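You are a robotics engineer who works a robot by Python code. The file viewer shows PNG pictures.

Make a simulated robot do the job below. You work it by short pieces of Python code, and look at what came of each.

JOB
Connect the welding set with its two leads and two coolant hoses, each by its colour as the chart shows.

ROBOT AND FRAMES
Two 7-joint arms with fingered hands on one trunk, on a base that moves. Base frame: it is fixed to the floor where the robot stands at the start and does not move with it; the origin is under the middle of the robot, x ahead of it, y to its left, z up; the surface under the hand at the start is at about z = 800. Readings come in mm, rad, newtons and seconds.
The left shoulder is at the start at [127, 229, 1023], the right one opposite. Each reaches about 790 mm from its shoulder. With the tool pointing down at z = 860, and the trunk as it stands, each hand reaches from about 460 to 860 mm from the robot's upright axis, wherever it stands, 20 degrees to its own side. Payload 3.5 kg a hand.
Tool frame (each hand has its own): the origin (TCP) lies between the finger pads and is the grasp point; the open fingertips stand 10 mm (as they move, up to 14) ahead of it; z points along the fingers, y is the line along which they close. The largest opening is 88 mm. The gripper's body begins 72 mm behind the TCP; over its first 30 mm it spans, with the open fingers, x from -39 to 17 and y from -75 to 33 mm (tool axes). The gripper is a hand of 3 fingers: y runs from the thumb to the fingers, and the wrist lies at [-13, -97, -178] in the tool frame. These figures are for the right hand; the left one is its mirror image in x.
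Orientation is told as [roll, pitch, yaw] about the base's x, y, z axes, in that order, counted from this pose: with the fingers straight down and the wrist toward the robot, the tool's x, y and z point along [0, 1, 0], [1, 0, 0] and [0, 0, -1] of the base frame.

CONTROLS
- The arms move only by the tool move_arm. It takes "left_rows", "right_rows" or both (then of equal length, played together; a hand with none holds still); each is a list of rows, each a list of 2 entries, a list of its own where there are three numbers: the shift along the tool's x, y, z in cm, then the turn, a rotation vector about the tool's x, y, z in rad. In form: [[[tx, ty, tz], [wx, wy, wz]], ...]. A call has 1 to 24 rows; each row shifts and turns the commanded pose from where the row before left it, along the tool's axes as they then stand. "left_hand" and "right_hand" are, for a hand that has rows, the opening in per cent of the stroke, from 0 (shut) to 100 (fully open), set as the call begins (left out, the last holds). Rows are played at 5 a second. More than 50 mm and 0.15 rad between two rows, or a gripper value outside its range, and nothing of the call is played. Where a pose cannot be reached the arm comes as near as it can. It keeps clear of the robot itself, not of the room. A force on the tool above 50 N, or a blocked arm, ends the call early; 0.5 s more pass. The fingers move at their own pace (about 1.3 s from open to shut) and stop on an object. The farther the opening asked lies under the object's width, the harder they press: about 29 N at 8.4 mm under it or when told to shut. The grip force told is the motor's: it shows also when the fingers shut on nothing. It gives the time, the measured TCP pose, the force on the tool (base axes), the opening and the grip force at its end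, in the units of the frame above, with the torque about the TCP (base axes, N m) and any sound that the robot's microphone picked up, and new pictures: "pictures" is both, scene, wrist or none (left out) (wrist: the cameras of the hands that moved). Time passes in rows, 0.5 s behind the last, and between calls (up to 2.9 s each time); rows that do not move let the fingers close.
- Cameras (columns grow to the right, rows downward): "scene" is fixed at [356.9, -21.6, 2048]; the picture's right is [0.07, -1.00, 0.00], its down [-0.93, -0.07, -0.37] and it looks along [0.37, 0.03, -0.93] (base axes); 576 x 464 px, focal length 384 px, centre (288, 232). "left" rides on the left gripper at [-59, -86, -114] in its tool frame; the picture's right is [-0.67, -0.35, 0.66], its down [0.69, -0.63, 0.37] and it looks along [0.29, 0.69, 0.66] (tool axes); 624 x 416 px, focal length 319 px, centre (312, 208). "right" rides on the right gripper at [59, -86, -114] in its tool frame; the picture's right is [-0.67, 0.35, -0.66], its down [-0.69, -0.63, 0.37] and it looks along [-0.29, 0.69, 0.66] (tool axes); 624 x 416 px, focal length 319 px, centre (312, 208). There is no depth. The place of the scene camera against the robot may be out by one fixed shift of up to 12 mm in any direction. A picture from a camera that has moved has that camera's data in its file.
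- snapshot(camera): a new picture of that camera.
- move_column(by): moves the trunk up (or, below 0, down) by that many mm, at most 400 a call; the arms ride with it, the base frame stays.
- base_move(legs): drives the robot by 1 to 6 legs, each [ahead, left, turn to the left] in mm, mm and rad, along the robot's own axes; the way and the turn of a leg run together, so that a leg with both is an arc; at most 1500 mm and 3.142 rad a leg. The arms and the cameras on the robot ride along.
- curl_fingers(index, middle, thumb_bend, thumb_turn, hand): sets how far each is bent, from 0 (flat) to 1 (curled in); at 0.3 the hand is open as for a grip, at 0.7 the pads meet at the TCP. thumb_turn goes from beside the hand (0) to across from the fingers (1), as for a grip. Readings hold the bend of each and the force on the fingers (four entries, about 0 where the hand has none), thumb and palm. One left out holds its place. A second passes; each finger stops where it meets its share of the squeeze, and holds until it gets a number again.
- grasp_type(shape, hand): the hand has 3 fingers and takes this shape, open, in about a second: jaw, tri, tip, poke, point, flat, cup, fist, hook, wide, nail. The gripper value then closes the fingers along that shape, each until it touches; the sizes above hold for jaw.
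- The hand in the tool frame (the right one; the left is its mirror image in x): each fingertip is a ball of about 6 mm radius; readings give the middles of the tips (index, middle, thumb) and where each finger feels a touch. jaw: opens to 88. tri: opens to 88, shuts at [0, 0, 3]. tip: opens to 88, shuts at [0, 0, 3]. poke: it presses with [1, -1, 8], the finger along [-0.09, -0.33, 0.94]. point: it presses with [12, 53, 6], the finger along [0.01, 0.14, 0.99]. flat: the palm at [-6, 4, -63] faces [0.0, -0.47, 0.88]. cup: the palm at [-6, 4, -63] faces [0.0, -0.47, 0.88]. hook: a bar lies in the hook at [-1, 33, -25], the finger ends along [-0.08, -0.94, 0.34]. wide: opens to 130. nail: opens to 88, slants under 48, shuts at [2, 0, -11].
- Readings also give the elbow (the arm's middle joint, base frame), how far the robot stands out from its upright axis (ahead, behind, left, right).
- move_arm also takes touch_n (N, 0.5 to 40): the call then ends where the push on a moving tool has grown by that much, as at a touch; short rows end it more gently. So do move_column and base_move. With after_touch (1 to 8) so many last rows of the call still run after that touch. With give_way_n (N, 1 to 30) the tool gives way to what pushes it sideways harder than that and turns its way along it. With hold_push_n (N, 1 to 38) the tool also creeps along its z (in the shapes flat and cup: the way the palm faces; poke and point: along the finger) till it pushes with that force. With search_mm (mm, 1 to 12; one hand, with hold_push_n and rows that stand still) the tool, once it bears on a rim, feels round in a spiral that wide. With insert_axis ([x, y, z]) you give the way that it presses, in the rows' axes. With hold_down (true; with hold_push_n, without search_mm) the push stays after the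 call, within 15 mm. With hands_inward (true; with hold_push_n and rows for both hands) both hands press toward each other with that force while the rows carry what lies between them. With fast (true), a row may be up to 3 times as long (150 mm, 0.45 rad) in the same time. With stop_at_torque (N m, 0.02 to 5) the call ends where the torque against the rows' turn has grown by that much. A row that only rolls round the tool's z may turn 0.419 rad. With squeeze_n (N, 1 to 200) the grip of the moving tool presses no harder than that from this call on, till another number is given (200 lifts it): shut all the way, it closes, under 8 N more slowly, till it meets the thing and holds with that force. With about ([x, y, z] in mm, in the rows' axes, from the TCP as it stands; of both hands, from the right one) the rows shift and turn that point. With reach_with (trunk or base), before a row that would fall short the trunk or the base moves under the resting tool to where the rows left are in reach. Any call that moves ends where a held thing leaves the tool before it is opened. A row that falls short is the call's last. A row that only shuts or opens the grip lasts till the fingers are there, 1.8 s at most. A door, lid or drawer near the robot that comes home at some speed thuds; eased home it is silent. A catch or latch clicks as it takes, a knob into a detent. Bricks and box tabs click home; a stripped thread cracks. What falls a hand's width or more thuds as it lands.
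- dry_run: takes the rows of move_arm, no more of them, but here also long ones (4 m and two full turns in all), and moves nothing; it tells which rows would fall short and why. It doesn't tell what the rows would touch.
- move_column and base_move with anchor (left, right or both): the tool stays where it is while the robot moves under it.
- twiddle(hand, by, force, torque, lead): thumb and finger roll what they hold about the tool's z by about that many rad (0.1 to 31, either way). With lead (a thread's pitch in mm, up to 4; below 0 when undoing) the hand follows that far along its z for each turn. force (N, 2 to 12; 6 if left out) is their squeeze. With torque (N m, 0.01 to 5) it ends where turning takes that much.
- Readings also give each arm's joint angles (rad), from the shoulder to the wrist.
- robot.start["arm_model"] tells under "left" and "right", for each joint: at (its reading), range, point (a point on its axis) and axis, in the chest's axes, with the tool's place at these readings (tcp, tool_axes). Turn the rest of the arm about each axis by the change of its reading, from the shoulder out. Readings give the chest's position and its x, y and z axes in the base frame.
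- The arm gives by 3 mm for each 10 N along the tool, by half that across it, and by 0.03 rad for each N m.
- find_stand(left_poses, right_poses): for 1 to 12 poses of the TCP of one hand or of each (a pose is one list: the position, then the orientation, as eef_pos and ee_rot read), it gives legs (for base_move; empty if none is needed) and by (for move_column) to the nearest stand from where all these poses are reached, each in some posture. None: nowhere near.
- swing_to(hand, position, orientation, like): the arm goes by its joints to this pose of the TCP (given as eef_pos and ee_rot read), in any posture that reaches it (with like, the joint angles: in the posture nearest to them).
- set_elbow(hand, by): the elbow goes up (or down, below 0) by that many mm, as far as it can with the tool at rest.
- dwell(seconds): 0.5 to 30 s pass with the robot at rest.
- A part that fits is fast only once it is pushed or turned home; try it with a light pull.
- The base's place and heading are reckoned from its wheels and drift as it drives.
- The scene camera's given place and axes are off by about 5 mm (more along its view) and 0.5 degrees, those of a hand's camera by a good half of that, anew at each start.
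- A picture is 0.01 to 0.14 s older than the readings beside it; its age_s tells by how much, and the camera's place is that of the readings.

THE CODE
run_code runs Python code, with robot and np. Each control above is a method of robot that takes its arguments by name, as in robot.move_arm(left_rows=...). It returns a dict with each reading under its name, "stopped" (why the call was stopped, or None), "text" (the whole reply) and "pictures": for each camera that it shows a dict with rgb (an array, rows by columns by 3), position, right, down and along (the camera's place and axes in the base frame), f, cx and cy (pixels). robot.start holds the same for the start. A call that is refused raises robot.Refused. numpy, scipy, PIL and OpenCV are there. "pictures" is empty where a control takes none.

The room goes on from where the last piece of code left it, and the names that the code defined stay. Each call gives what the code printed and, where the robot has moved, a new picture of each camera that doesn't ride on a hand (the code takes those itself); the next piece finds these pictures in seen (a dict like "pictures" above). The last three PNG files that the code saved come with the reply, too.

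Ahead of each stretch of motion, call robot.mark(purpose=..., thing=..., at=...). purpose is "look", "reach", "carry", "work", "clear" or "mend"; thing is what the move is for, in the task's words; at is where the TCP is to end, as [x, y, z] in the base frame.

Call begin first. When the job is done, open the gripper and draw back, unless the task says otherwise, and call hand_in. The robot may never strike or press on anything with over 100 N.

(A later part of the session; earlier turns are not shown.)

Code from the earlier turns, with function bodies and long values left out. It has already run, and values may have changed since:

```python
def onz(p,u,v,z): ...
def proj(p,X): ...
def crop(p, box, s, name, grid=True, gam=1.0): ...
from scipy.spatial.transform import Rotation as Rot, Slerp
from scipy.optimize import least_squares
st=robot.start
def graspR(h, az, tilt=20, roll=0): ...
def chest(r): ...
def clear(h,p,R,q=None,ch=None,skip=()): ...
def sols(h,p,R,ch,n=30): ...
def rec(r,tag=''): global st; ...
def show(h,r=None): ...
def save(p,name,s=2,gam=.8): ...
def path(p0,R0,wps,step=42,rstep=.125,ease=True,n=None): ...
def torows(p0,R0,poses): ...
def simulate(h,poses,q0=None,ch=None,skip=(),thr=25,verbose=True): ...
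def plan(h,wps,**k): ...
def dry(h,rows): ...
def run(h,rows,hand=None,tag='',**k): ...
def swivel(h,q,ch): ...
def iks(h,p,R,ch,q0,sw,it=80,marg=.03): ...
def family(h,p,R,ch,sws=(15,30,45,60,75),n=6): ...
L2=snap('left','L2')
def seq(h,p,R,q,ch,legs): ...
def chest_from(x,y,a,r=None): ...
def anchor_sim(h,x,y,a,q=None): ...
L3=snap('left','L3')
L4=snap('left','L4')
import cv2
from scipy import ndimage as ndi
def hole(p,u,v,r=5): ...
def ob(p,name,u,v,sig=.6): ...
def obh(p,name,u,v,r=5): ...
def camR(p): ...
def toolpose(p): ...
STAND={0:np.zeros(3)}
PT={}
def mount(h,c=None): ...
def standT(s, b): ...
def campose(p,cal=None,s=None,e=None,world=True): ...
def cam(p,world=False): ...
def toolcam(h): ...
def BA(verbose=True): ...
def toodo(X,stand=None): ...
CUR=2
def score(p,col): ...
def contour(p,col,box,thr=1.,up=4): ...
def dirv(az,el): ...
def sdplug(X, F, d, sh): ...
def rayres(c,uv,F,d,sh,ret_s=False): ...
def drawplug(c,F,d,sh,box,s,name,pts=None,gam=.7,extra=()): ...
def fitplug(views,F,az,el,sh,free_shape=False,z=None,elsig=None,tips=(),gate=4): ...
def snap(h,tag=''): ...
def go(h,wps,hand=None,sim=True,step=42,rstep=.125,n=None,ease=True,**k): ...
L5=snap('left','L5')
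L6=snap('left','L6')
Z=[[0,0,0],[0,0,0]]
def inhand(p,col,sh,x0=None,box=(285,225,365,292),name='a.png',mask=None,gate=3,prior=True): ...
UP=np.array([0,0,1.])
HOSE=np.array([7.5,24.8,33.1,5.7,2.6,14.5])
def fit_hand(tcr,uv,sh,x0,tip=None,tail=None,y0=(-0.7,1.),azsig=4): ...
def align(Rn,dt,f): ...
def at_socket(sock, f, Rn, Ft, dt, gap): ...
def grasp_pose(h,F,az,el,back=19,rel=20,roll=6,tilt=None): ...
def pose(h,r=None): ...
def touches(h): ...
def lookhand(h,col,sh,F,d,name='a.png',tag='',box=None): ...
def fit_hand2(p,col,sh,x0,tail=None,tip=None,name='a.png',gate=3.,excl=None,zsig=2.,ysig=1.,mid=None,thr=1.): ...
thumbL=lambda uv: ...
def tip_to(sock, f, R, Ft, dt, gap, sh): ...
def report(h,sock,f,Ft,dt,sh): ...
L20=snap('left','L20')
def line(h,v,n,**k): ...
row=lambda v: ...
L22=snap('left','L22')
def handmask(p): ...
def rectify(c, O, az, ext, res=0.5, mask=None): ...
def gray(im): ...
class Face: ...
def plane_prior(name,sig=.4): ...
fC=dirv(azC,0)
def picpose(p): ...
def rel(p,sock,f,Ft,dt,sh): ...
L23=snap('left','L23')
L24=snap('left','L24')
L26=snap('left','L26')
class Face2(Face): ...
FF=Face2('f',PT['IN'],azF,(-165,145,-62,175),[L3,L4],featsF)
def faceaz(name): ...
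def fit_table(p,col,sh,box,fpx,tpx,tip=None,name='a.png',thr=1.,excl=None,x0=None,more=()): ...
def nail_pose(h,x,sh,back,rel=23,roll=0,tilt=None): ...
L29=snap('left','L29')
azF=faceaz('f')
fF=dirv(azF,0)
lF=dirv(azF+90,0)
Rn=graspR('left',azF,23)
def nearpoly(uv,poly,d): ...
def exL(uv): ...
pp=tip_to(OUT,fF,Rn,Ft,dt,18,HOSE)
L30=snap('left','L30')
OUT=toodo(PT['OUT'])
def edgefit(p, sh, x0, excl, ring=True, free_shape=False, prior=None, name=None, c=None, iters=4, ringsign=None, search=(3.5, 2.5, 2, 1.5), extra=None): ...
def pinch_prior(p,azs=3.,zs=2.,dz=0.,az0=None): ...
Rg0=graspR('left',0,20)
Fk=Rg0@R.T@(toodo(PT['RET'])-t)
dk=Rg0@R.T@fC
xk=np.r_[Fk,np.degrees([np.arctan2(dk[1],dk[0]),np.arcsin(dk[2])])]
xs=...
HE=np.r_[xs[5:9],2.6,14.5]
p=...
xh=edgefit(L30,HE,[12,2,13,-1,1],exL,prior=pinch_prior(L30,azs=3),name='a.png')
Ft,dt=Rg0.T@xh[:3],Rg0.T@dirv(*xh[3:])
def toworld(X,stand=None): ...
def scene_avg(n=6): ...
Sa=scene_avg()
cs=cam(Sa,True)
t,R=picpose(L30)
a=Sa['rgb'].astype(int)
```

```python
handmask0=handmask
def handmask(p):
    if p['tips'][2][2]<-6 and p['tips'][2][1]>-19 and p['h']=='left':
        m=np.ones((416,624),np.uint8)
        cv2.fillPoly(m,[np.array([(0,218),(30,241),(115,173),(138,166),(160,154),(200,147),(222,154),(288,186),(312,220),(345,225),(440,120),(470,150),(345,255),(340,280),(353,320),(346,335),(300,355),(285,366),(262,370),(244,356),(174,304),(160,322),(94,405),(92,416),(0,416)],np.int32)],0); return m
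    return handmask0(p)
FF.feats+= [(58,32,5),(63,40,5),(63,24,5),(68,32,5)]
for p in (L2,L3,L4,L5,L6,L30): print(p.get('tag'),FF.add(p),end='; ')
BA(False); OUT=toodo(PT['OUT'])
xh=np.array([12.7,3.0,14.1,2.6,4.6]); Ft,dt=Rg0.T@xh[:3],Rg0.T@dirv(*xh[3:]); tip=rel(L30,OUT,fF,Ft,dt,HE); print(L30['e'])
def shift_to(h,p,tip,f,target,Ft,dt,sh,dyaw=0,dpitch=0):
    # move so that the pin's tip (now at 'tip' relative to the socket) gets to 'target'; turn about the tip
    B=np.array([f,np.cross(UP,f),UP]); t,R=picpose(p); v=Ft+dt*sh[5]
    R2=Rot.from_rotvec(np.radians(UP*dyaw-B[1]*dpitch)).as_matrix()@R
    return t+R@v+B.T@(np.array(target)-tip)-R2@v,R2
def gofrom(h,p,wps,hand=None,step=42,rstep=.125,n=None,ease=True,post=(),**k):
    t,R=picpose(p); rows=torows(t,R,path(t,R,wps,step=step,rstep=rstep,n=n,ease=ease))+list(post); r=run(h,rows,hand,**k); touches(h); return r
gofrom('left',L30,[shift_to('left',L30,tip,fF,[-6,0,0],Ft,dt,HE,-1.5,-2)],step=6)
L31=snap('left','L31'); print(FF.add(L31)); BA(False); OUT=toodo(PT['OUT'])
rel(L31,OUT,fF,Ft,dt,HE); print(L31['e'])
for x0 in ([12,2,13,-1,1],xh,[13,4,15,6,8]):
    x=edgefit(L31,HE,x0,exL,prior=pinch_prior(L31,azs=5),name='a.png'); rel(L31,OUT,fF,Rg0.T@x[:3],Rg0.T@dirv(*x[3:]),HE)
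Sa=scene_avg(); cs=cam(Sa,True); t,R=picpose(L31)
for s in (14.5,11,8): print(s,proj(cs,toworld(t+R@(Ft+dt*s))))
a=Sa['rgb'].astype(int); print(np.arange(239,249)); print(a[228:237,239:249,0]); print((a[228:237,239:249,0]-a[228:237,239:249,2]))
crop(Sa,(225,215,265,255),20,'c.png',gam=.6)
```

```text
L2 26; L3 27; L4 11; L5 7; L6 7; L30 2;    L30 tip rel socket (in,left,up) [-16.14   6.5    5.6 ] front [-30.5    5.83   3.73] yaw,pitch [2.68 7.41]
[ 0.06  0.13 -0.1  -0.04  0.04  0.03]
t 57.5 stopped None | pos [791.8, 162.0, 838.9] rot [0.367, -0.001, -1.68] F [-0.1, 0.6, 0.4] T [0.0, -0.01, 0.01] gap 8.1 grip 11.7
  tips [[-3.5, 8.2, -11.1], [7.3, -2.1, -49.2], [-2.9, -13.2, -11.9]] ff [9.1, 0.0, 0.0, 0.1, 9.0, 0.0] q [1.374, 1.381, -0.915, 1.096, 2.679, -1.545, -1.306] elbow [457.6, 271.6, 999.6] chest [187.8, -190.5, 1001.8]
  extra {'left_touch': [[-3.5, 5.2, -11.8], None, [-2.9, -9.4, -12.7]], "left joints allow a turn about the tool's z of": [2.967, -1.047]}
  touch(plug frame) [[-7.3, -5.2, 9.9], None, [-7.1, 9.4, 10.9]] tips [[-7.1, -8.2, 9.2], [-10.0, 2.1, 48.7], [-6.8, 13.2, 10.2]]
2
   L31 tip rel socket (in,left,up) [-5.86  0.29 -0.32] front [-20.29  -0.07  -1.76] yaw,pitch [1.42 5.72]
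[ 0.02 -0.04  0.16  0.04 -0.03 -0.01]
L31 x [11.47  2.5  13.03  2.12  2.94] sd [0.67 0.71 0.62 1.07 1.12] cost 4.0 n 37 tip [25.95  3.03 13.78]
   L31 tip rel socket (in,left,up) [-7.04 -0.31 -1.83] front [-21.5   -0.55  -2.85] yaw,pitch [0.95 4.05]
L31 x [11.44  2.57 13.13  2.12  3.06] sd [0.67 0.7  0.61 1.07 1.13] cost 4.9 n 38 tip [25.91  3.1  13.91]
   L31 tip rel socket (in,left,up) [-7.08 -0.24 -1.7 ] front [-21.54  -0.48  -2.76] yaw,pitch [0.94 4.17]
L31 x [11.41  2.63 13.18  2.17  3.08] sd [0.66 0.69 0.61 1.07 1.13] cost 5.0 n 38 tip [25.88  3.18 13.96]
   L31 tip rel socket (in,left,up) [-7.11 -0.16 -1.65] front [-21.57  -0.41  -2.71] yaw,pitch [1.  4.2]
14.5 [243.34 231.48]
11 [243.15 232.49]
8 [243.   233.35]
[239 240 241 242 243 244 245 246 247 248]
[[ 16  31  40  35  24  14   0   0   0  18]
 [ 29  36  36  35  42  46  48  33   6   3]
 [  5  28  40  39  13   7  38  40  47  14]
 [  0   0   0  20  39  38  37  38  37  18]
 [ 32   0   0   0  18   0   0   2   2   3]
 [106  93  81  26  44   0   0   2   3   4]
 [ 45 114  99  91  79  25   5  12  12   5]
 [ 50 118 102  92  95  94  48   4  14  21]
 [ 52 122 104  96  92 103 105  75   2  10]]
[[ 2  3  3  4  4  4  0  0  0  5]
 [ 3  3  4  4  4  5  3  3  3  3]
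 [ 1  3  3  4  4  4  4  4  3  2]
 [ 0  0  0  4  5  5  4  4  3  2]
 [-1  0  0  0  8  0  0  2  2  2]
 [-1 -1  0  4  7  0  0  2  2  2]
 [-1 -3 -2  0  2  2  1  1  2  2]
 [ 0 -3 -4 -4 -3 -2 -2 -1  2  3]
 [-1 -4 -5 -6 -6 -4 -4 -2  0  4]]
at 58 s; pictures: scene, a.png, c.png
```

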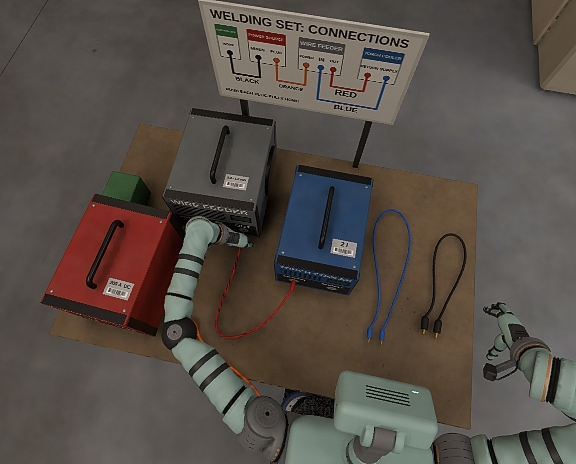

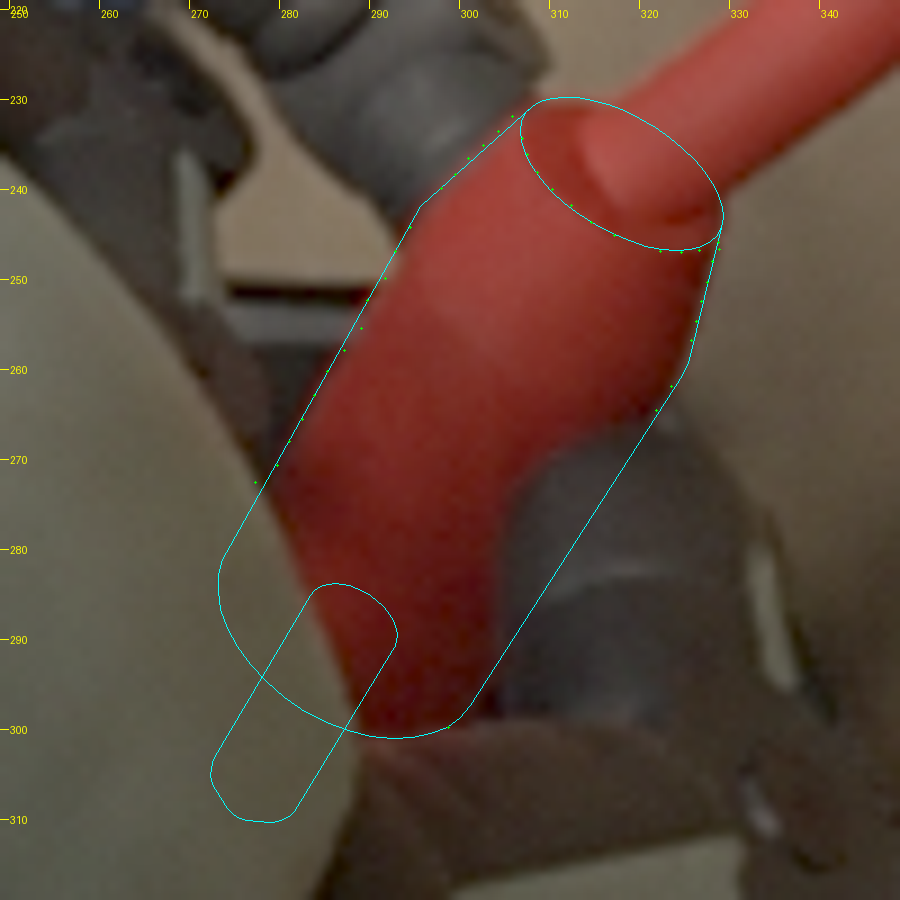

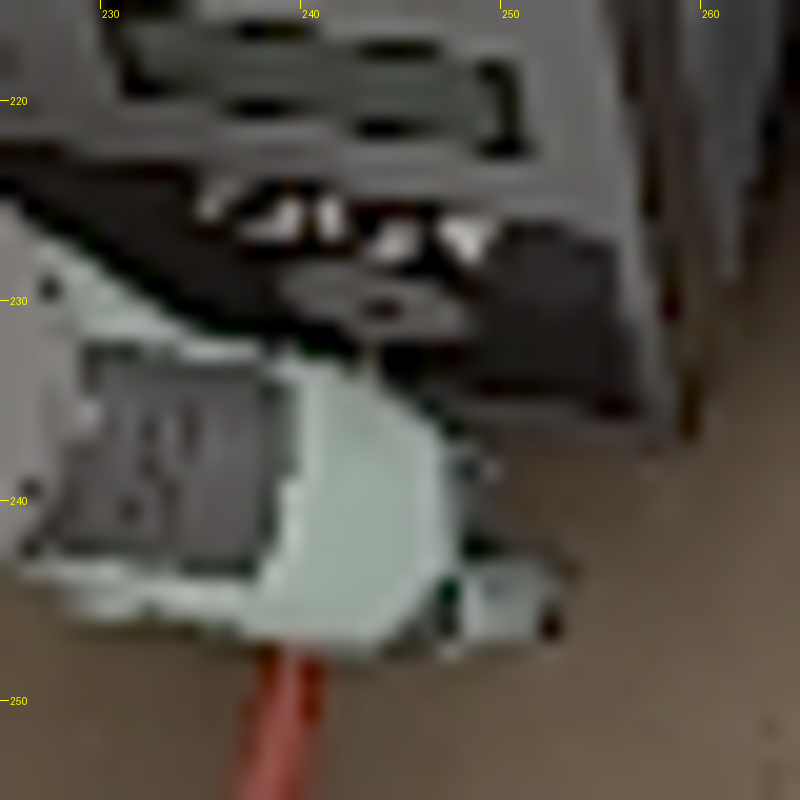

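```python
robot.mark(purpose='work',thing='push the red hose plug into the feeder OUT socket',at=[814,160,842])
p,R=pose('left')
run('left',[row(fF*3+UP*.7),row(fF*3+UP*.2),row(fF*2.5),row(fF*2+UP*.5),row(fF*2+UP*.8),row(fF*2+UP*.8),row(fF*2)],touch_n=5); touches('left')
L32=snap('left','L32'); print(FF.add(L32)); BA(False); OUT=toodo(PT['OUT'])
xh=edgefit(L32,HE,[11.5,2.6,13.1,2,2],exL,prior=pinch_prior(L32,azs=5),name='a.png'); Ft,dt=Rg0.T@xh[:3],Rg0.T@dirv(*xh[3:]); tip=rel(L32,OUT,fF,Ft,dt,HE)
```

```text
t 59.2 stopped None | pos [805.3, 160.2, 840.7] rot [0.367, -0.001, -1.68] F [-4.6, -0.7, -2.3] T [-0.01, -0.07, 0.0] gap 8.2 grip 11.9
  tips [[-3.5, 8.2, -11.1], [7.3, -2.1, -49.2], [-3.6, -12.0, -12.1]] ff [9.6, 0.0, 0.1, 0.0, 9.5, 0.0] q [1.354, 1.279, -0.784, 0.986, 2.597, -1.646, -1.26] elbow [475.4, 257.7, 985.5] chest [186.0, -191.0, 1006.0]
  extra {'left_touch': [[-4.0, 5.2, -11.5], None, [-2.7, -8.6, -12.9]], "left joints allow a turn about the tool's z of": [2.793, -1.047]}
  touch(plug frame) [[-7.7, -5.2, 9.4], None, [-6.9, 8.6, 11.2]] tips [[-7.1, -8.2, 9.2], [-10.0, 2.1, 48.7], [-7.5, 12.0, 10.1]]
0
L32 x [10.61  2.35 11.77  3.34  0.34] sd [0.64 0.5  0.42 0.76 0.84] cost 5.7 n 42 tip [25.09  3.19 11.86]
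   L32 tip rel socket (in,left,up) [ 6.51 -2.3  -1.36] front [-7.98 -2.8  -1.73] yaw,pitch [1.95 1.46]
at 59 s; pictures: scene, a.png
```

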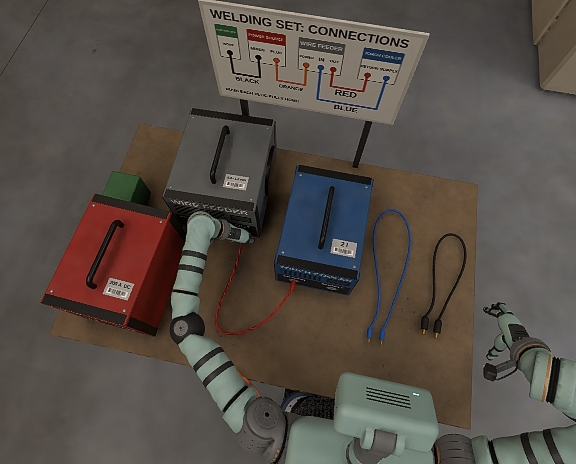

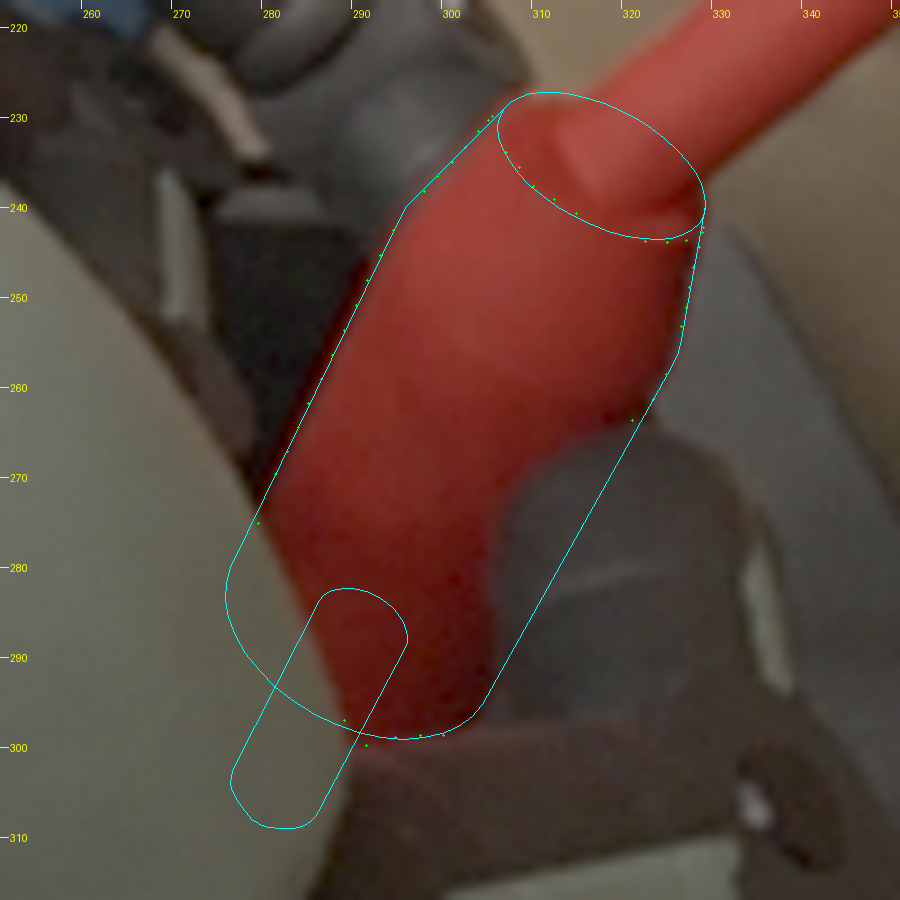

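```python
line('left',fF*13.5-UP*.4,6,hand=0,squeeze_n=28,touch_n=14)
L33=snap('left','L33'); print(FF.add(L33)); BA(False); OUT=toodo(PT['OUT'])
xh=edgefit(L33,HE,[9.5,2.6,11.5,1.5,-1],exL,prior=pinch_prior(L33,azs=3,az0=1.2),name='a.png'); Ft,dt=Rg0.T@xh[:3],Rg0.T@dirv(*xh[3:]); tip=rel(L33,OUT,fF,Ft,dt,HE)
```

```text
t 60.9 stopped None | pos [819.4, 160.0, 837.9] rot [0.369, 0.002, -1.683] F [-11.0, 0.3, -8.4] T [-0.02, -0.23, -0.07] gap 0.0 grip 28.5
  tips [[-3.5, 0.7, -10.9], [7.3, -2.1, -49.2], [-6.0, -4.9, -12.0]] ff [0.0, 3.3, 0.0, 0.0, 0.1, 0.0] q [1.388, 1.215, -0.747, 0.88, 2.562, -1.709, -1.267] elbow [490.7, 241.8, 982.6] chest [187.2, -189.9, 1003.6]
  extra {'left_touch': [None, [12.0, 15.3, -25.0], None], "left joints allow a turn about the tool's z of": [0.524, -1.047]}
  touch(plug frame) [None, [2.7, -15.3, 27.6], None] tips [[-7.0, -0.7, 9.0], [-10.0, 2.1, 48.7], [-9.7, 4.9, 9.2]]
0
L33 x [10.04  2.29 10.2   0.05 -3.63] sd [0.86 0.66 0.57 1.04 1.05] cost 11.6 n 26 tip [24.51  2.3   9.29]
   L33 tip rel socket (in,left,up) [20.4  -1.55 -7.47] front [ 5.92 -1.23 -6.88] yaw,pitch [-1.28 -2.33]
at 61 s; pictures: scene, a.png
```

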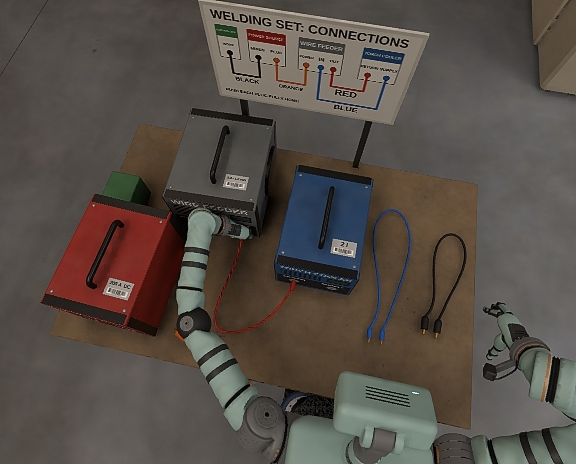

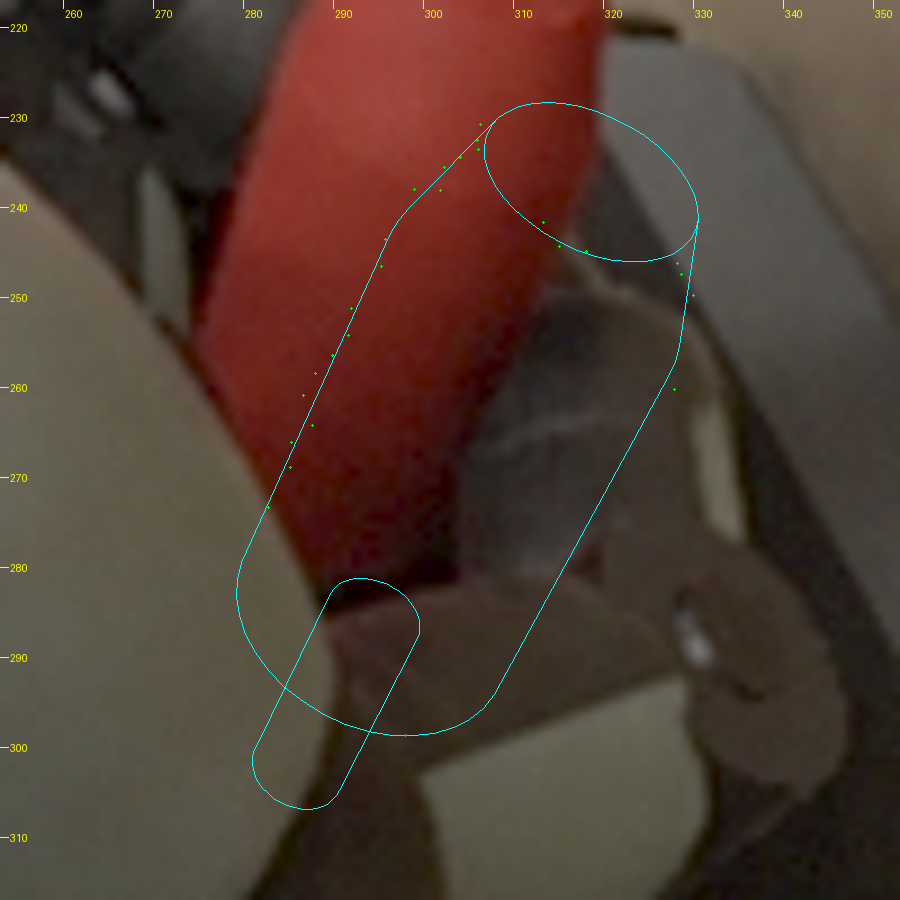

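```python
print(st['text'])
t,R=picpose(L33); 
for gap in (0,4,8):
    Fk=Rg0@R.T@(OUT-fF*gap-t); print(gap,Fk)
ex2=lambda uv:nearpoly(uv,[(250,230),(265,245),(277,259),(285,275),(289,286),(304,281),(330,281),(345,300),(345,340),(250,340)],2)
x=edgefit(L33,HE,[0,3,16,0,-10],ex2,prior=lambda x:np.array([x[3]/6]),name='a.png',search=(9,6,4,3,2,1.5)); rel(L33,OUT,fF,Rg0.T@x[:3],Rg0.T@dirv(*x[3:]),HE)
save(L33,'b.png',gam=.6)
```

```text
t: 60.9
left_eef_pos: [819.4, 160.0, 837.9]
left_ee_rot: [0.369, 0.002, -1.683]
left_wrist_force: [-11.0, 0.3, -8.4]
left_wrist_torque: [-0.02, -0.23, -0.07]
left_finger_gap: 0.0
left_gripper_force: 28.5
left_shape: nail
left_bend: [0.77, 1.0, 0.56, 1.0]
left_finger forces: [0.0, 3.3, 0.0, 0.0, 0.1, 0.0]
left_fingertips: [[-3.5, 0.7, -10.9], [7.3, -2.1, -49.2], [-6.0, -4.9, -12.0]]
left_touch: [-, [12.0, 15.3, -25.0], -]
left_joint angles: [1.388, 1.215, -0.747, 0.88, 2.562, -1.709, -1.267]
left_elbow: [490.7, 241.8, 982.6]
right_eef_pos: [500.2, -444.5, 1185.4]
right_ee_rot: [0.001, 0.001, -0.087]
right_wrist_force: [-0.4, 0.1, -0.1]
right_wrist_torque: [-0.01, -0.02, 0.03]
right_finger_gap: 87.4
right_gripper_force: 0.1
right_shape: jaw
right_bend: [0.3, 0.3, 0.3, 0.97]
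right_finger forces: [0.0, 0.1, 0.0, 0.1, 0.0, 0.0]
right_fingertips: [[4.7, 49.3, 1.7], [-8.9, 49.9, 2.8], [-0.6, -50.1, 1.1]]
right_joint angles: [2.756, 1.538, -1.29, 1.909, -2.11, 2.365, -3.005]
right_elbow: [298.5, -660.9, 1194.6]
left joints allow a turn about the tool's z of: [0.524, -1.047]
trunk travel left (down, up): [-96.0, 359.0]
robot x, y, heading: [115.1, -186.0, -0.091]
stands out: [683.0, 256.0, 557.0, 522.0]
chest position: [187.2, -189.9, 1003.6]
chest axes: [[0.9384, -0.0815, -0.3357], [0.0861, 0.9963, -0.0012], [0.3345, -0.0278, 0.942]]
0 [ 4.25  3.4  17.21]
4 [ 0.26  3.3  17.3 ]
8 [-3.74  3.21 17.39]
L33 x [ 0.49  2.51 19.08 11.01 -0.21] sd [0.63 1.49 1.06 2.5  1.79] cost 11.0 n 42 tip [14.72  5.28 19.03]
   L33 tip rel socket (in,left,up) [10.47  1.63  2.05] front [-3.83 -0.81  1.78] yaw,pitch [9.68 1.09]
at 61 s; pictures: a.png, b.png
```

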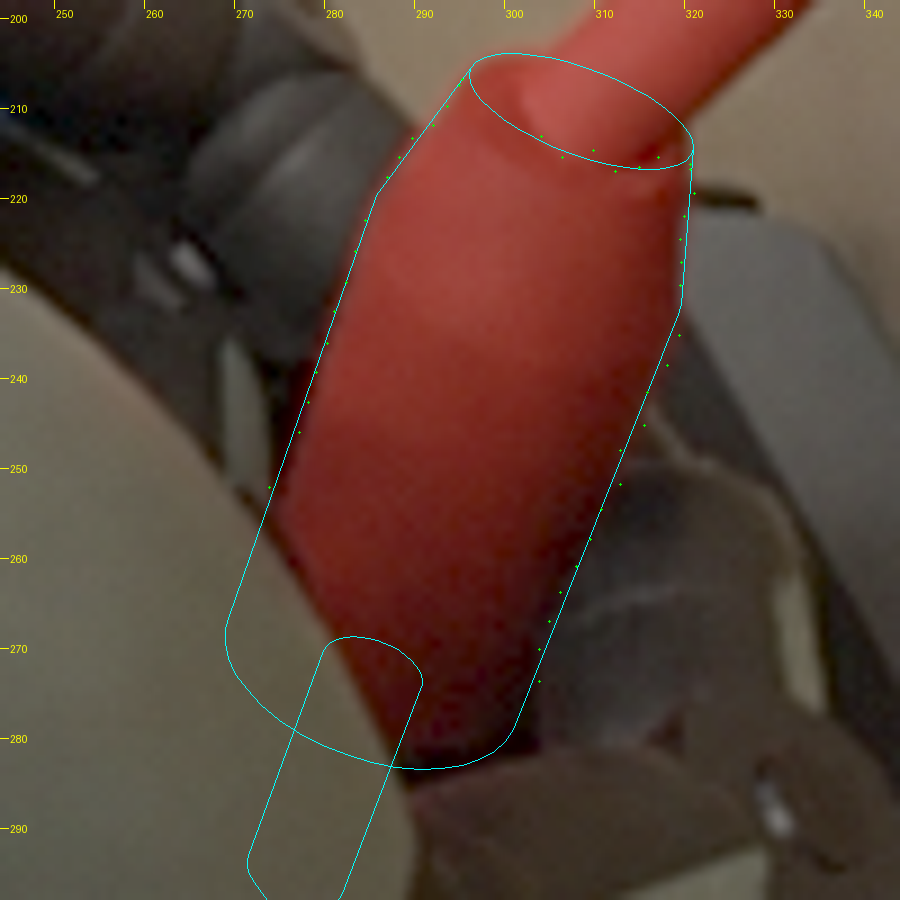

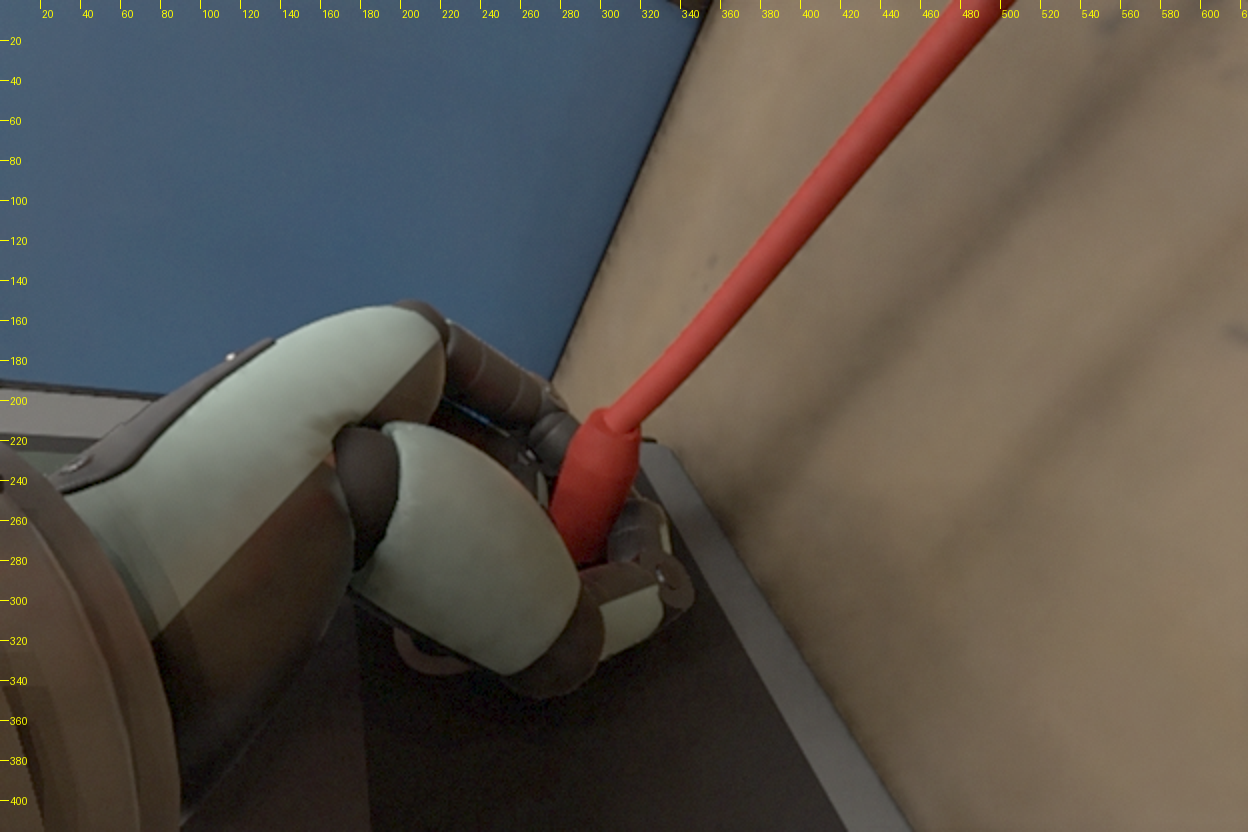

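```python
robot.mark(purpose='mend',thing='red hose plug in OUT, gripped anew to push it home',at=[808,162,843])
run('left',[Z,Z,Z],hand=27); touches('left')
L34=snap('left','L34'); t,R=picpose(L34)
x=edgefit(L34,HE,[0,3,17,2,-2],ex2,prior=lambda x:np.array([x[3]/3]),name='a.png',search=(6,4,3,2,1.5)); tip=rel(L34,OUT,fF,Rg0.T@x[:3],Rg0.T@dirv(*x[3:]),HE)
```

```text
t 63.6 stopped None | pos [819.1, 160.3, 839.8] rot [0.373, -0.002, -1.683] F [-1.2, 3.5, 8.3] T [-0.04, -0.05, 0.01] gap 24.9 grip 0.2
  tips [[-1.4, 17.8, -9.7], [8.2, -3.9, -40.2], [-0.8, -18.6, -11.8]] ff [0.0, 8.0, 0.0, 0.0, 0.0, 0.0] q [1.386, 1.216, -0.744, 0.881, 2.567, -1.709, -1.267] elbow [490.7, 241.8, 982.6] chest [187.3, -189.4, 1003.5]
  extra {'left_mean force': [-2.43, 2.19, 3.25], 'left_touch': [None, [5.6, 1.0, -21.0], None], 'right_mean force': [0.16, -0.25, 0.12], "left joints allow a turn about the tool's z of": [0.524, -1.047]}
  touch(plug frame) [None, [-1.9, -1.0, 21.6], None] tips [[-4.6, -17.8, 8.6], [-6.0, 3.9, 40.6], [-4.8, 18.6, 10.8]]
L34 x [-17.28  22.66  34.36  -1.83   0.59] sd [0.62 1.25 1.31 2.01 2.34] cost 6.9 n 24 tip [-2.79 22.2  34.51]
   L34 tip rel socket (in,left,up) [-9.81 18.7  21.39] front [-24.27  19.52  20.89] yaw,pitch [-3.24  2.01]
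at 64 s; pictures: scene, a.png
```

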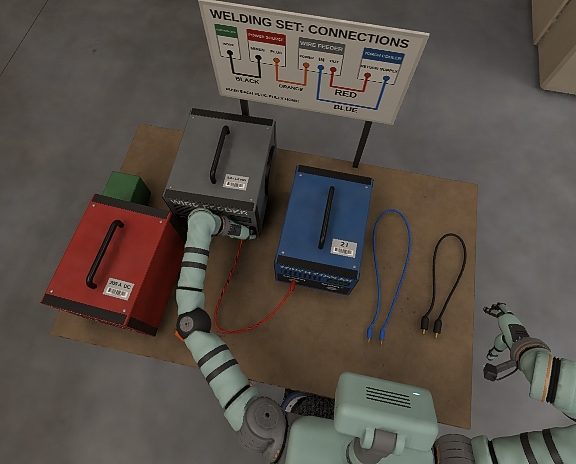

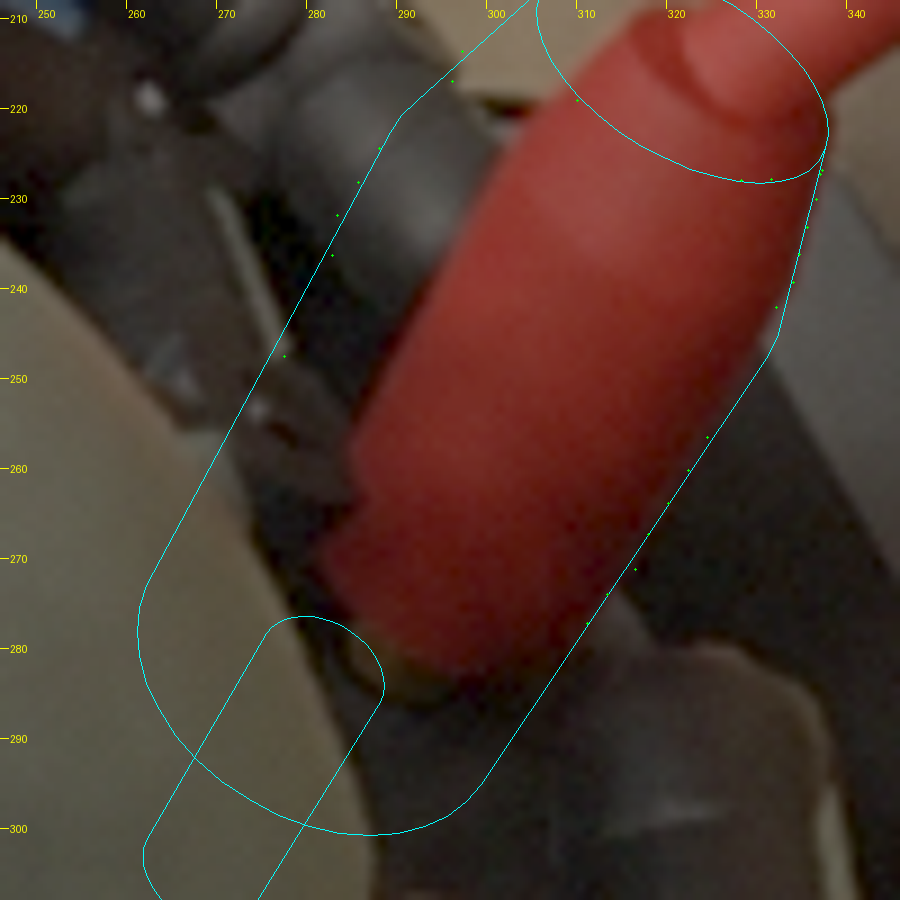

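```python
ex3=lambda uv:nearpoly(uv,[(250,235),(287,255),(288,265),(278,270),(250,270)],1.5)|(uv[:,1]>286)
x=edgefit(L34,HE,[-2,3.3,13.5,0,1],ex3,prior=lambda x:np.array([x[3]/3]),search=(5,4,3,2,1.5)); tip=rel(L34,OUT,fF,Rg0.T@x[:3],Rg0.T@dirv(*x[3:]),HE)
t,R=picpose(L34); Fw=t+R@Rg0.T@x[:3]; gap=-(Fw-OUT)@fF; print('gap',gap)
R2=graspR('left',azF,23); mid=np.array([-2.2,-2.3,-11.]); pg=OUT-fF*(gap+19.5)-R2@mid; print(t,pg)
gofrom('left',L34,[(t+UP*4.5-fF*2,R),(pg,R2)],step=5)
L35=snap('left','L35'); t,R=picpose(L35); Fk=Rg0@R.T@(OUT-fF*gap-t); print(Fk)
x=edgefit(L35,HE,np.r_[Fk,0,-2],lambda uv:nearpoly(uv,[(250,235),(277,277),(287,303),(308,305),(308,288),(316,280),(335,282),(345,340),(250,340)],2),prior=lambda x:np.array([x[3]/3]),search=(5,4,3,2,1.5),name='a.png'); tip=rel(L35,OUT,fF,Rg0.T@x[:3],Rg0.T@dirv(*x[3:]),HE)
```

```text
L34 x [ 1.24  1.52 13.04  5.17  4.18] sd [0.59 0.44 0.4  0.94 0.76] cost 7.4 n 54 tip [15.64  2.82 14.1 ]
   L34 tip rel socket (in,left,up) [ 8.64 -1.17  1.48] front [-5.76 -2.12  0.07] yaw,pitch [3.78 5.58]
gap 5.761307029490363
[818.09 159.37 840.87] [806.03 161.77 844.6 ]
t 64.9 stopped None | pos [811.3, 162.0, 842.6] rot [0.39, -0.001, -1.661] F [0.5, -0.6, -0.9] T [0.01, -0.01, 0.0] gap 24.2 grip 0.0
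  tips [[-1.1, 17.9, -9.8], [6.9, -2.7, -39.8], [-0.8, -18.6, -11.8]] ff [0.0, 0.0, 0.0, 0.0, 0.0, 0.0] q [1.325, 1.281, -0.714, 1.002, 2.557, -1.635, -1.248] elbow [473.1, 259.5, 984.6] chest [188.9, -190.0, 1002.5]
  extra {"left joints allow a turn about the tool's z of": [2.793, -1.047]}
  touch(plug frame) [None, None, None] tips [[-4.4, -17.9, 8.8], [-7.1, 2.7, 39.8], [-4.8, 18.6, 10.8]]
[9.93 1.93 9.08]
L35 x [9.76 0.27 9.59 2.67 2.05] sd [0.71 0.53 0.46 0.73 0.75] cost 8.4 n 56 tip [24.23  0.94 10.11]
   L35 tip rel socket (in,left,up) [ 8.48 -1.01  1.61] front [-5.96 -1.66  0.51] yaw,pitch [2.56 4.37]
at 65 s; pictures: scene, a.png
```

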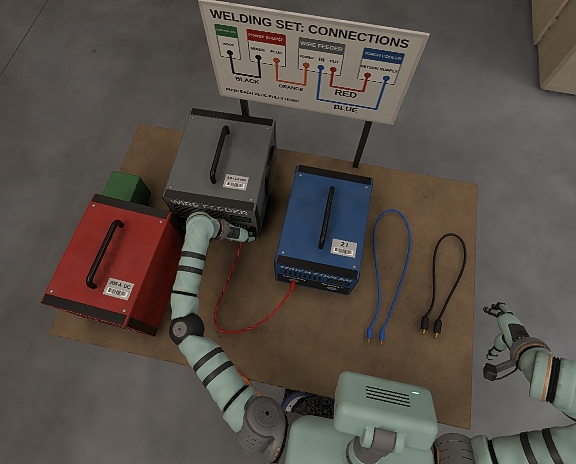

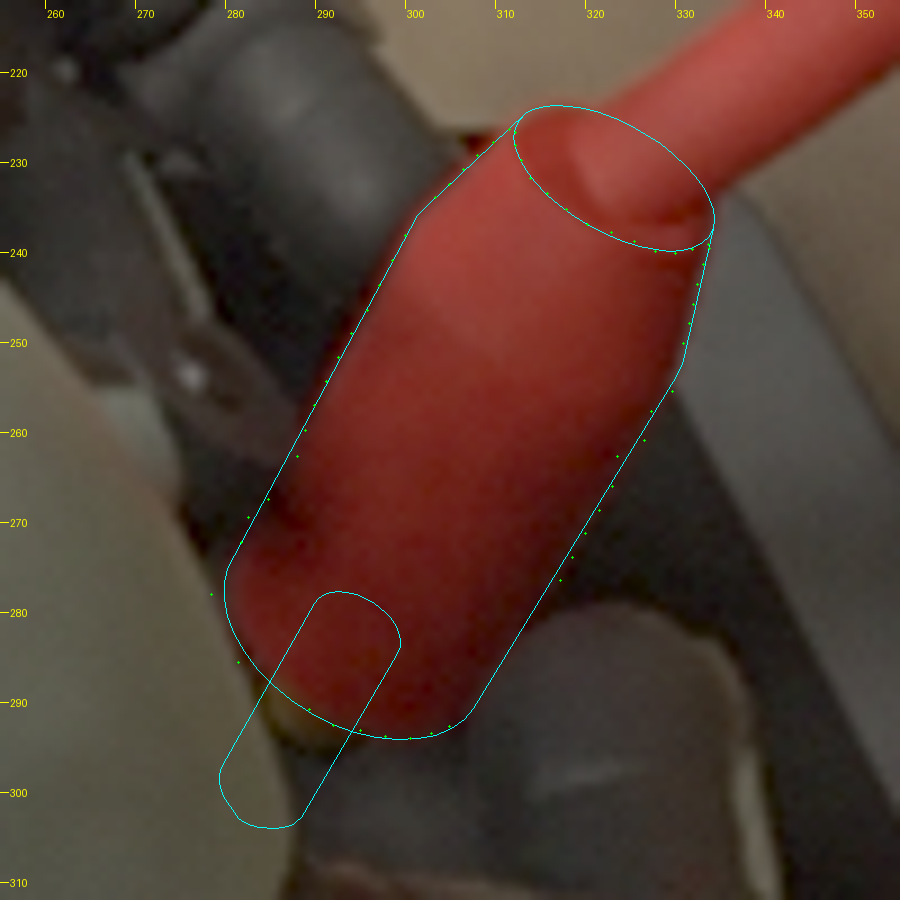

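```python
p,R=pose('left')
run('left',[row(-fF*4-lF*1.6+UP*.4),Z,Z,Z,Z,Z,Z],hand=0,squeeze_n=20); touches('left')
robot.mark(purpose='work',thing='push the red hose plug into the feeder OUT socket',at=[814,160,843])
line('left',fF*11.5+UP*.6,5,touch_n=15)
L36=snap('left','L36'); t,R=picpose(L36); Fk=Rg0@R.T@(OUT-t); print(Fk)
x=edgefit(L36,HE,np.r_[Fk,0,-2],exL,prior=lambda x:np.array([x[3]/2]),search=(5,4,3,2,1.5),name='a.png'); tip=rel(L36,OUT,fF,Rg0.T@x[:3],Rg0.T@dirv(*x[3:]),HE)
```

```text
t 66.7 stopped None | pos [806.5, 160.8, 843.7] rot [0.389, -0.003, -1.661] F [-0.4, 0.0, -0.7] T [-0.01, -0.01, 0.02] gap 8.7 grip 20.1
  tips [[-2.8, 8.3, -11.3], [6.8, -3.1, -45.4], [-1.9, -12.7, -12.4]] ff [17.4, 0.0, 0.1, 0.0, 16.6, 0.0] q [1.311, 1.295, -0.71, 1.035, 2.557, -1.621, -1.237] elbow [470.7, 264.0, 983.4] chest [189.0, -190.0, 1002.5]
  extra {'left_mean force': [0.49, 0.16, 0.04], 'left_touch': [[-2.8, 6.4, -9.2], None, [-1.7, -9.0, -11.3]], 'right_mean force': [0.18, 0.07, -0.17], "left joints allow a turn about the tool's z of": [2.793, -1.047]}
  touch(plug frame) [[-5.8, -6.4, 7.7], None, [-5.5, 9.0, 10.0]] tips [[-6.5, -8.3, 9.7], [-9.1, 3.1, 45.0], [-6.0, 12.7, 11.0]]
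t 68.2 stopped None | pos [815.0, 158.1, 845.2] rot [0.391, -0.002, -1.66] F [-13.1, -1.1, 0.1] T [0.02, -0.08, -0.05] gap 9.0 grip 20.0
  tips [[-2.8, 8.3, -11.3], [7.5, -2.3, -49.2], [-3.5, -13.0, -11.7]] ff [19.2, 0.0, 0.1, 0.0, 17.7, 0.0] q [1.354, 1.25, -0.719, 0.953, 2.546, -1.66, -1.246] elbow [478.3, 251.6, 985.4] chest [186.4, -190.3, 1003.7]
  extra {'left_touch': [[-2.1, 5.1, -9.4], None, [-3.4, -8.7, -10.9]], "left joints allow a turn about the tool's z of": [2.793, -1.047], 'heard': 'snap'}
  touch(plug frame) [[-5.2, -5.1, 8.1], None, [-6.9, 8.7, 9.1]] tips [[-6.5, -8.3, 9.7], [-9.8, 2.3, 48.8], [-7.3, 13.0, 9.8]]
[9.06 4.72 7.6 ]
L36 x [9.77 5.49 9.59 8.15 2.42] sd [0.74 0.67 0.53 1.11 1.07] cost 9.2 n 39 tip [24.11  7.55 10.2 ]
   L36 tip rel socket (in,left,up) [14.93  2.78  3.26] front [0.63 0.78 2.02] yaw,pitch [7.96 4.9 ]
at 68 s; pictures: scene, a.png
```

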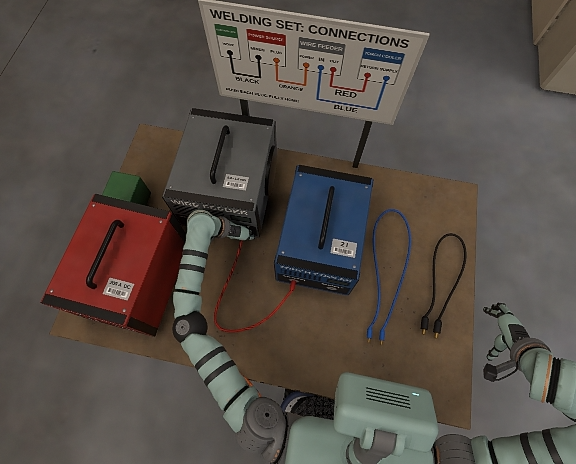

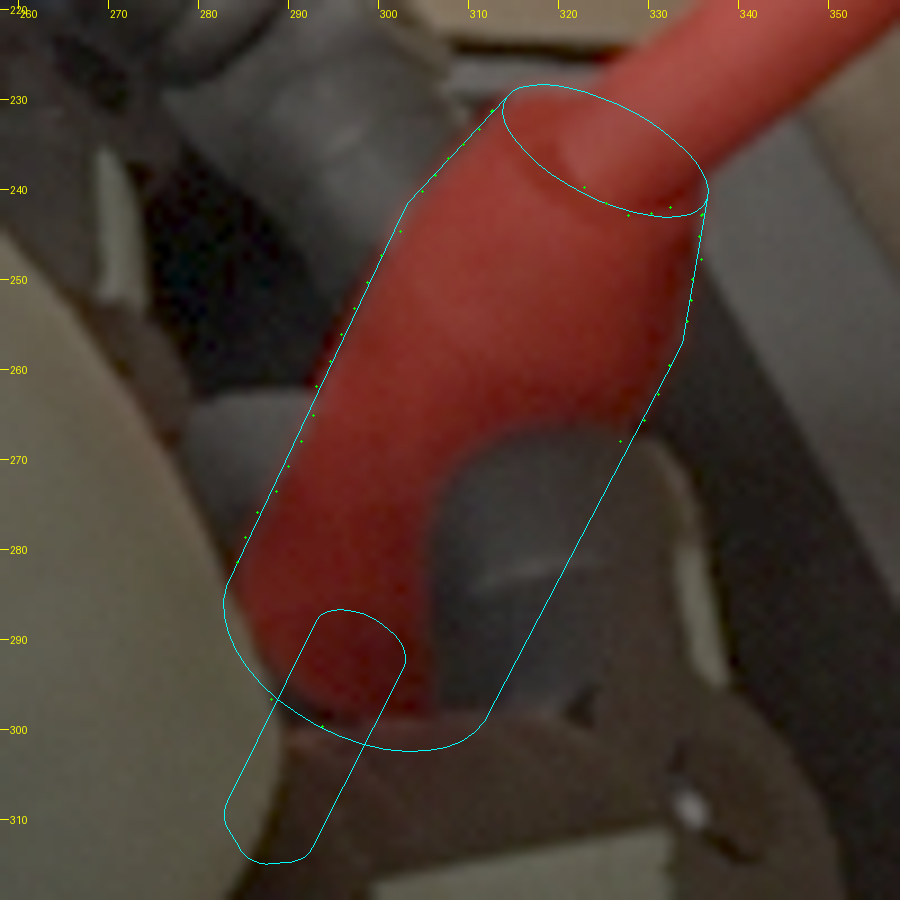

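```python
def pulltest(h,f,back,more=2.):
    p,R=pose(h); rw=lambda v:[(R.T@np.array(v)/10).tolist(),[0,0,0]]
    run(h,[rw(-f*back/2),rw(-f*back/2),Z,Z]); pull=np.array(st[h+'_mean force'])@f
    if pull<2.8: run(h,[rw(-f*min(3.5,(4.5-pull)*.45)),Z,Z]); pull=np.array(st[h+'_mean force'])@f
    print('PULL',round(pull,1),'moved',(pose(h)[0]-p)@f); return pull
robot.mark(purpose='work',thing='light pull on the red hose plug in OUT',at=[813,159,845])
pull=pulltest('left',fF,7.2)
if pull>2.5:
    robot.mark(purpose='clear',thing='red hose plug in OUT',at=[790,165,890])
    p,R=pose('left'); run('left',[row(fF*1.5),Z,Z],hand=36)
    cs=cam(Sa,True); O1=toodo(onz(cs,196.5,330,811)); O1t=toodo(onz(cs,184,317,811)); print(O1,O1t)
    p,R=pose('left'); Ro=graspR('left',45,20)
    wps=[(p-fF*9+UP*26,R),([740,190,915],graspR('left',3,21)),([600,250,925],graspR('left',28,20)),([505,285,890],Ro)]
    poses,rows=plan('left',wps,step=38); simulate('left',poses,thr=45); dry('left',rows)
```

```text
t 69.0 stopped None | pos [812.6, 159.4, 844.4] rot [0.388, -0.003, -1.659] F [4.9, -0.3, 0.2] T [-0.04, 0.05, 0.01] gap 8.0 grip 20.0
  tips [[-2.7, 9.9, -9.6], [7.5, -2.3, -49.2], [-1.8, -13.2, -11.6]] ff [16.6, 0.1, 0.0, 0.0, 16.9, 0.0] q [1.332, 1.274, -0.709, 0.997, 2.553, -1.644, -1.237] elbow [476.5, 257.1, 984.7] chest [188.6, -190.6, 1003.9]
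  extra {'left_mean force': [4.55, 0.55, 1.01], 'left_touch': [[-1.4, 5.9, -10.1], None, [-2.0, -9.2, -11.0]], 'right_mean force': [-0.17, -0.12, -0.56], "left joints allow a turn about the tool's z of": [2.793, -1.047]}
PULL 4.5 moved -3.1186502151450584
t 70.1 stopped None | pos [811.1, 161.3, 845.0] rot [0.388, -0.003, -1.659] F [-0.9, -0.4, -0.8] T [0.04, -0.05, -0.01] gap 31.2 grip 0.0
  tips [[-1.8, 20.9, -10.6], [7.4, -3.2, -45.5], [-1.2, -22.9, -11.8]] ff [0.0, 0.0, 0.1, 0.0, 0.1, 0.1] q [1.333, 1.271, -0.71, 0.988, 2.552, -1.648, -1.239] elbow [473.9, 256.9, 983.7] chest [186.8, -190.7, 1002.8]
  extra {'left_mean force': [0.94, -0.21, 0.21], 'right_mean force': [-0.16, 0.0, -0.24], "left joints allow a turn about the tool's z of": [2.793, -1.047]}
[496.52 274.71 811.  ] [532.98 320.58 811.  ]
sim n 12 err 72.7 dq 0.28 q [ 1.57  2.54 -1.45  2.25  2.29 -0.74 -0.74] elbow [ 159.  291. 1130.] {'fing': (13, 'grey'), 'thumb': (21, 'grey'), 'palm': (22, 'grey'), 'flange': (27, 'grey'), 'wrist': (30, 'grey'), 'fore': (29, 'red')}
dry: every row is in reach
left fingertips at the last pose, as now bent (base frame): [[515.0, 265.0, 898.0], [495.0, 279.0, 933.0], [484.0, 296.0, 899.0]]
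at 70 s; pictures: scene
```

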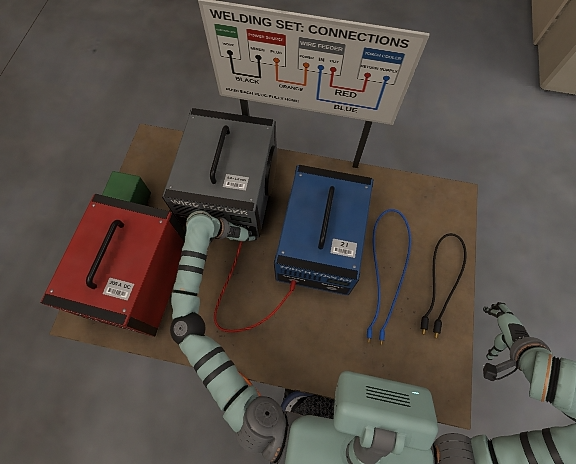

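```python
poses2=poses+path(poses[-1][0],poses[-1][1],[([520,300,800],graspR('left',50,22))])
t,R=pose('left'); dry('left',torows(t,R,poses2))
family('left',[520,300,800],graspR('left',50,22),chest(st),sws=(60,75,90,105,120))
robot.mark(purpose='reach',thing='orange lead, first plug',at=[520,300,800])
go('left',wps[:3],step=38,hand=42)
L37=snap('left','L37'); save(L37,'a.png'); S37=snap('scene'); crop(S37,(130,230,330,440),6,'b.png',gam=.7)
```

```text
dry: every row is in reach
left fingertips at the last pose, as now bent (base frame): [[532.0, 281.0, 808.0], [510.0, 292.0, 843.0], [498.0, 309.0, 809.0]]
  sw 60 [ 1.65  2.51 -1.89  2.2   2.2  -0.4  -1.01] [ 160.  301. 1108.] {}
  sw 60 [ 1.65  2.51 -1.89  2.2  -1.15  0.41  1.92] [ 160.  301. 1108.] {}
sim n 9 err 0.0 dq 0.3 q [ 1.39  2.32 -1.23  1.94  2.79 -0.96 -1.13] elbow [ 227.  306. 1137.] {'fing': (13, 'grey'), 'thumb': (21, 'grey'), 'palm': (22, 'grey')}
t 72.4 stopped None | pos [597.1, 248.5, 925.4] rot [0.355, 0.0, -1.079] F [-0.3, -0.1, 0.8] T [-0.03, -0.04, -0.04] gap 37.3 grip 0.1
  tips [[-0.6, 24.2, -10.0], [6.7, -3.4, -39.8], [-1.2, -24.4, -12.5]] ff [0.0, 0.0, 0.0, 0.0, 0.1, 0.0] q [1.339, 2.356, -1.203, 1.963, 2.831, -0.925, -1.171] elbow [221.3, 300.9, 1147.9] chest [186.7, -189.9, 1003.7]
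  extra {"left joints allow a turn about the tool's z of": [1.047, -0.698]}
  at [596.97 247.83 925.67] err [-3.03 -2.17  0.67] [ 0.16 -0.33  0.13]
at 72 s; pictures: scene, a.png, b.png
```

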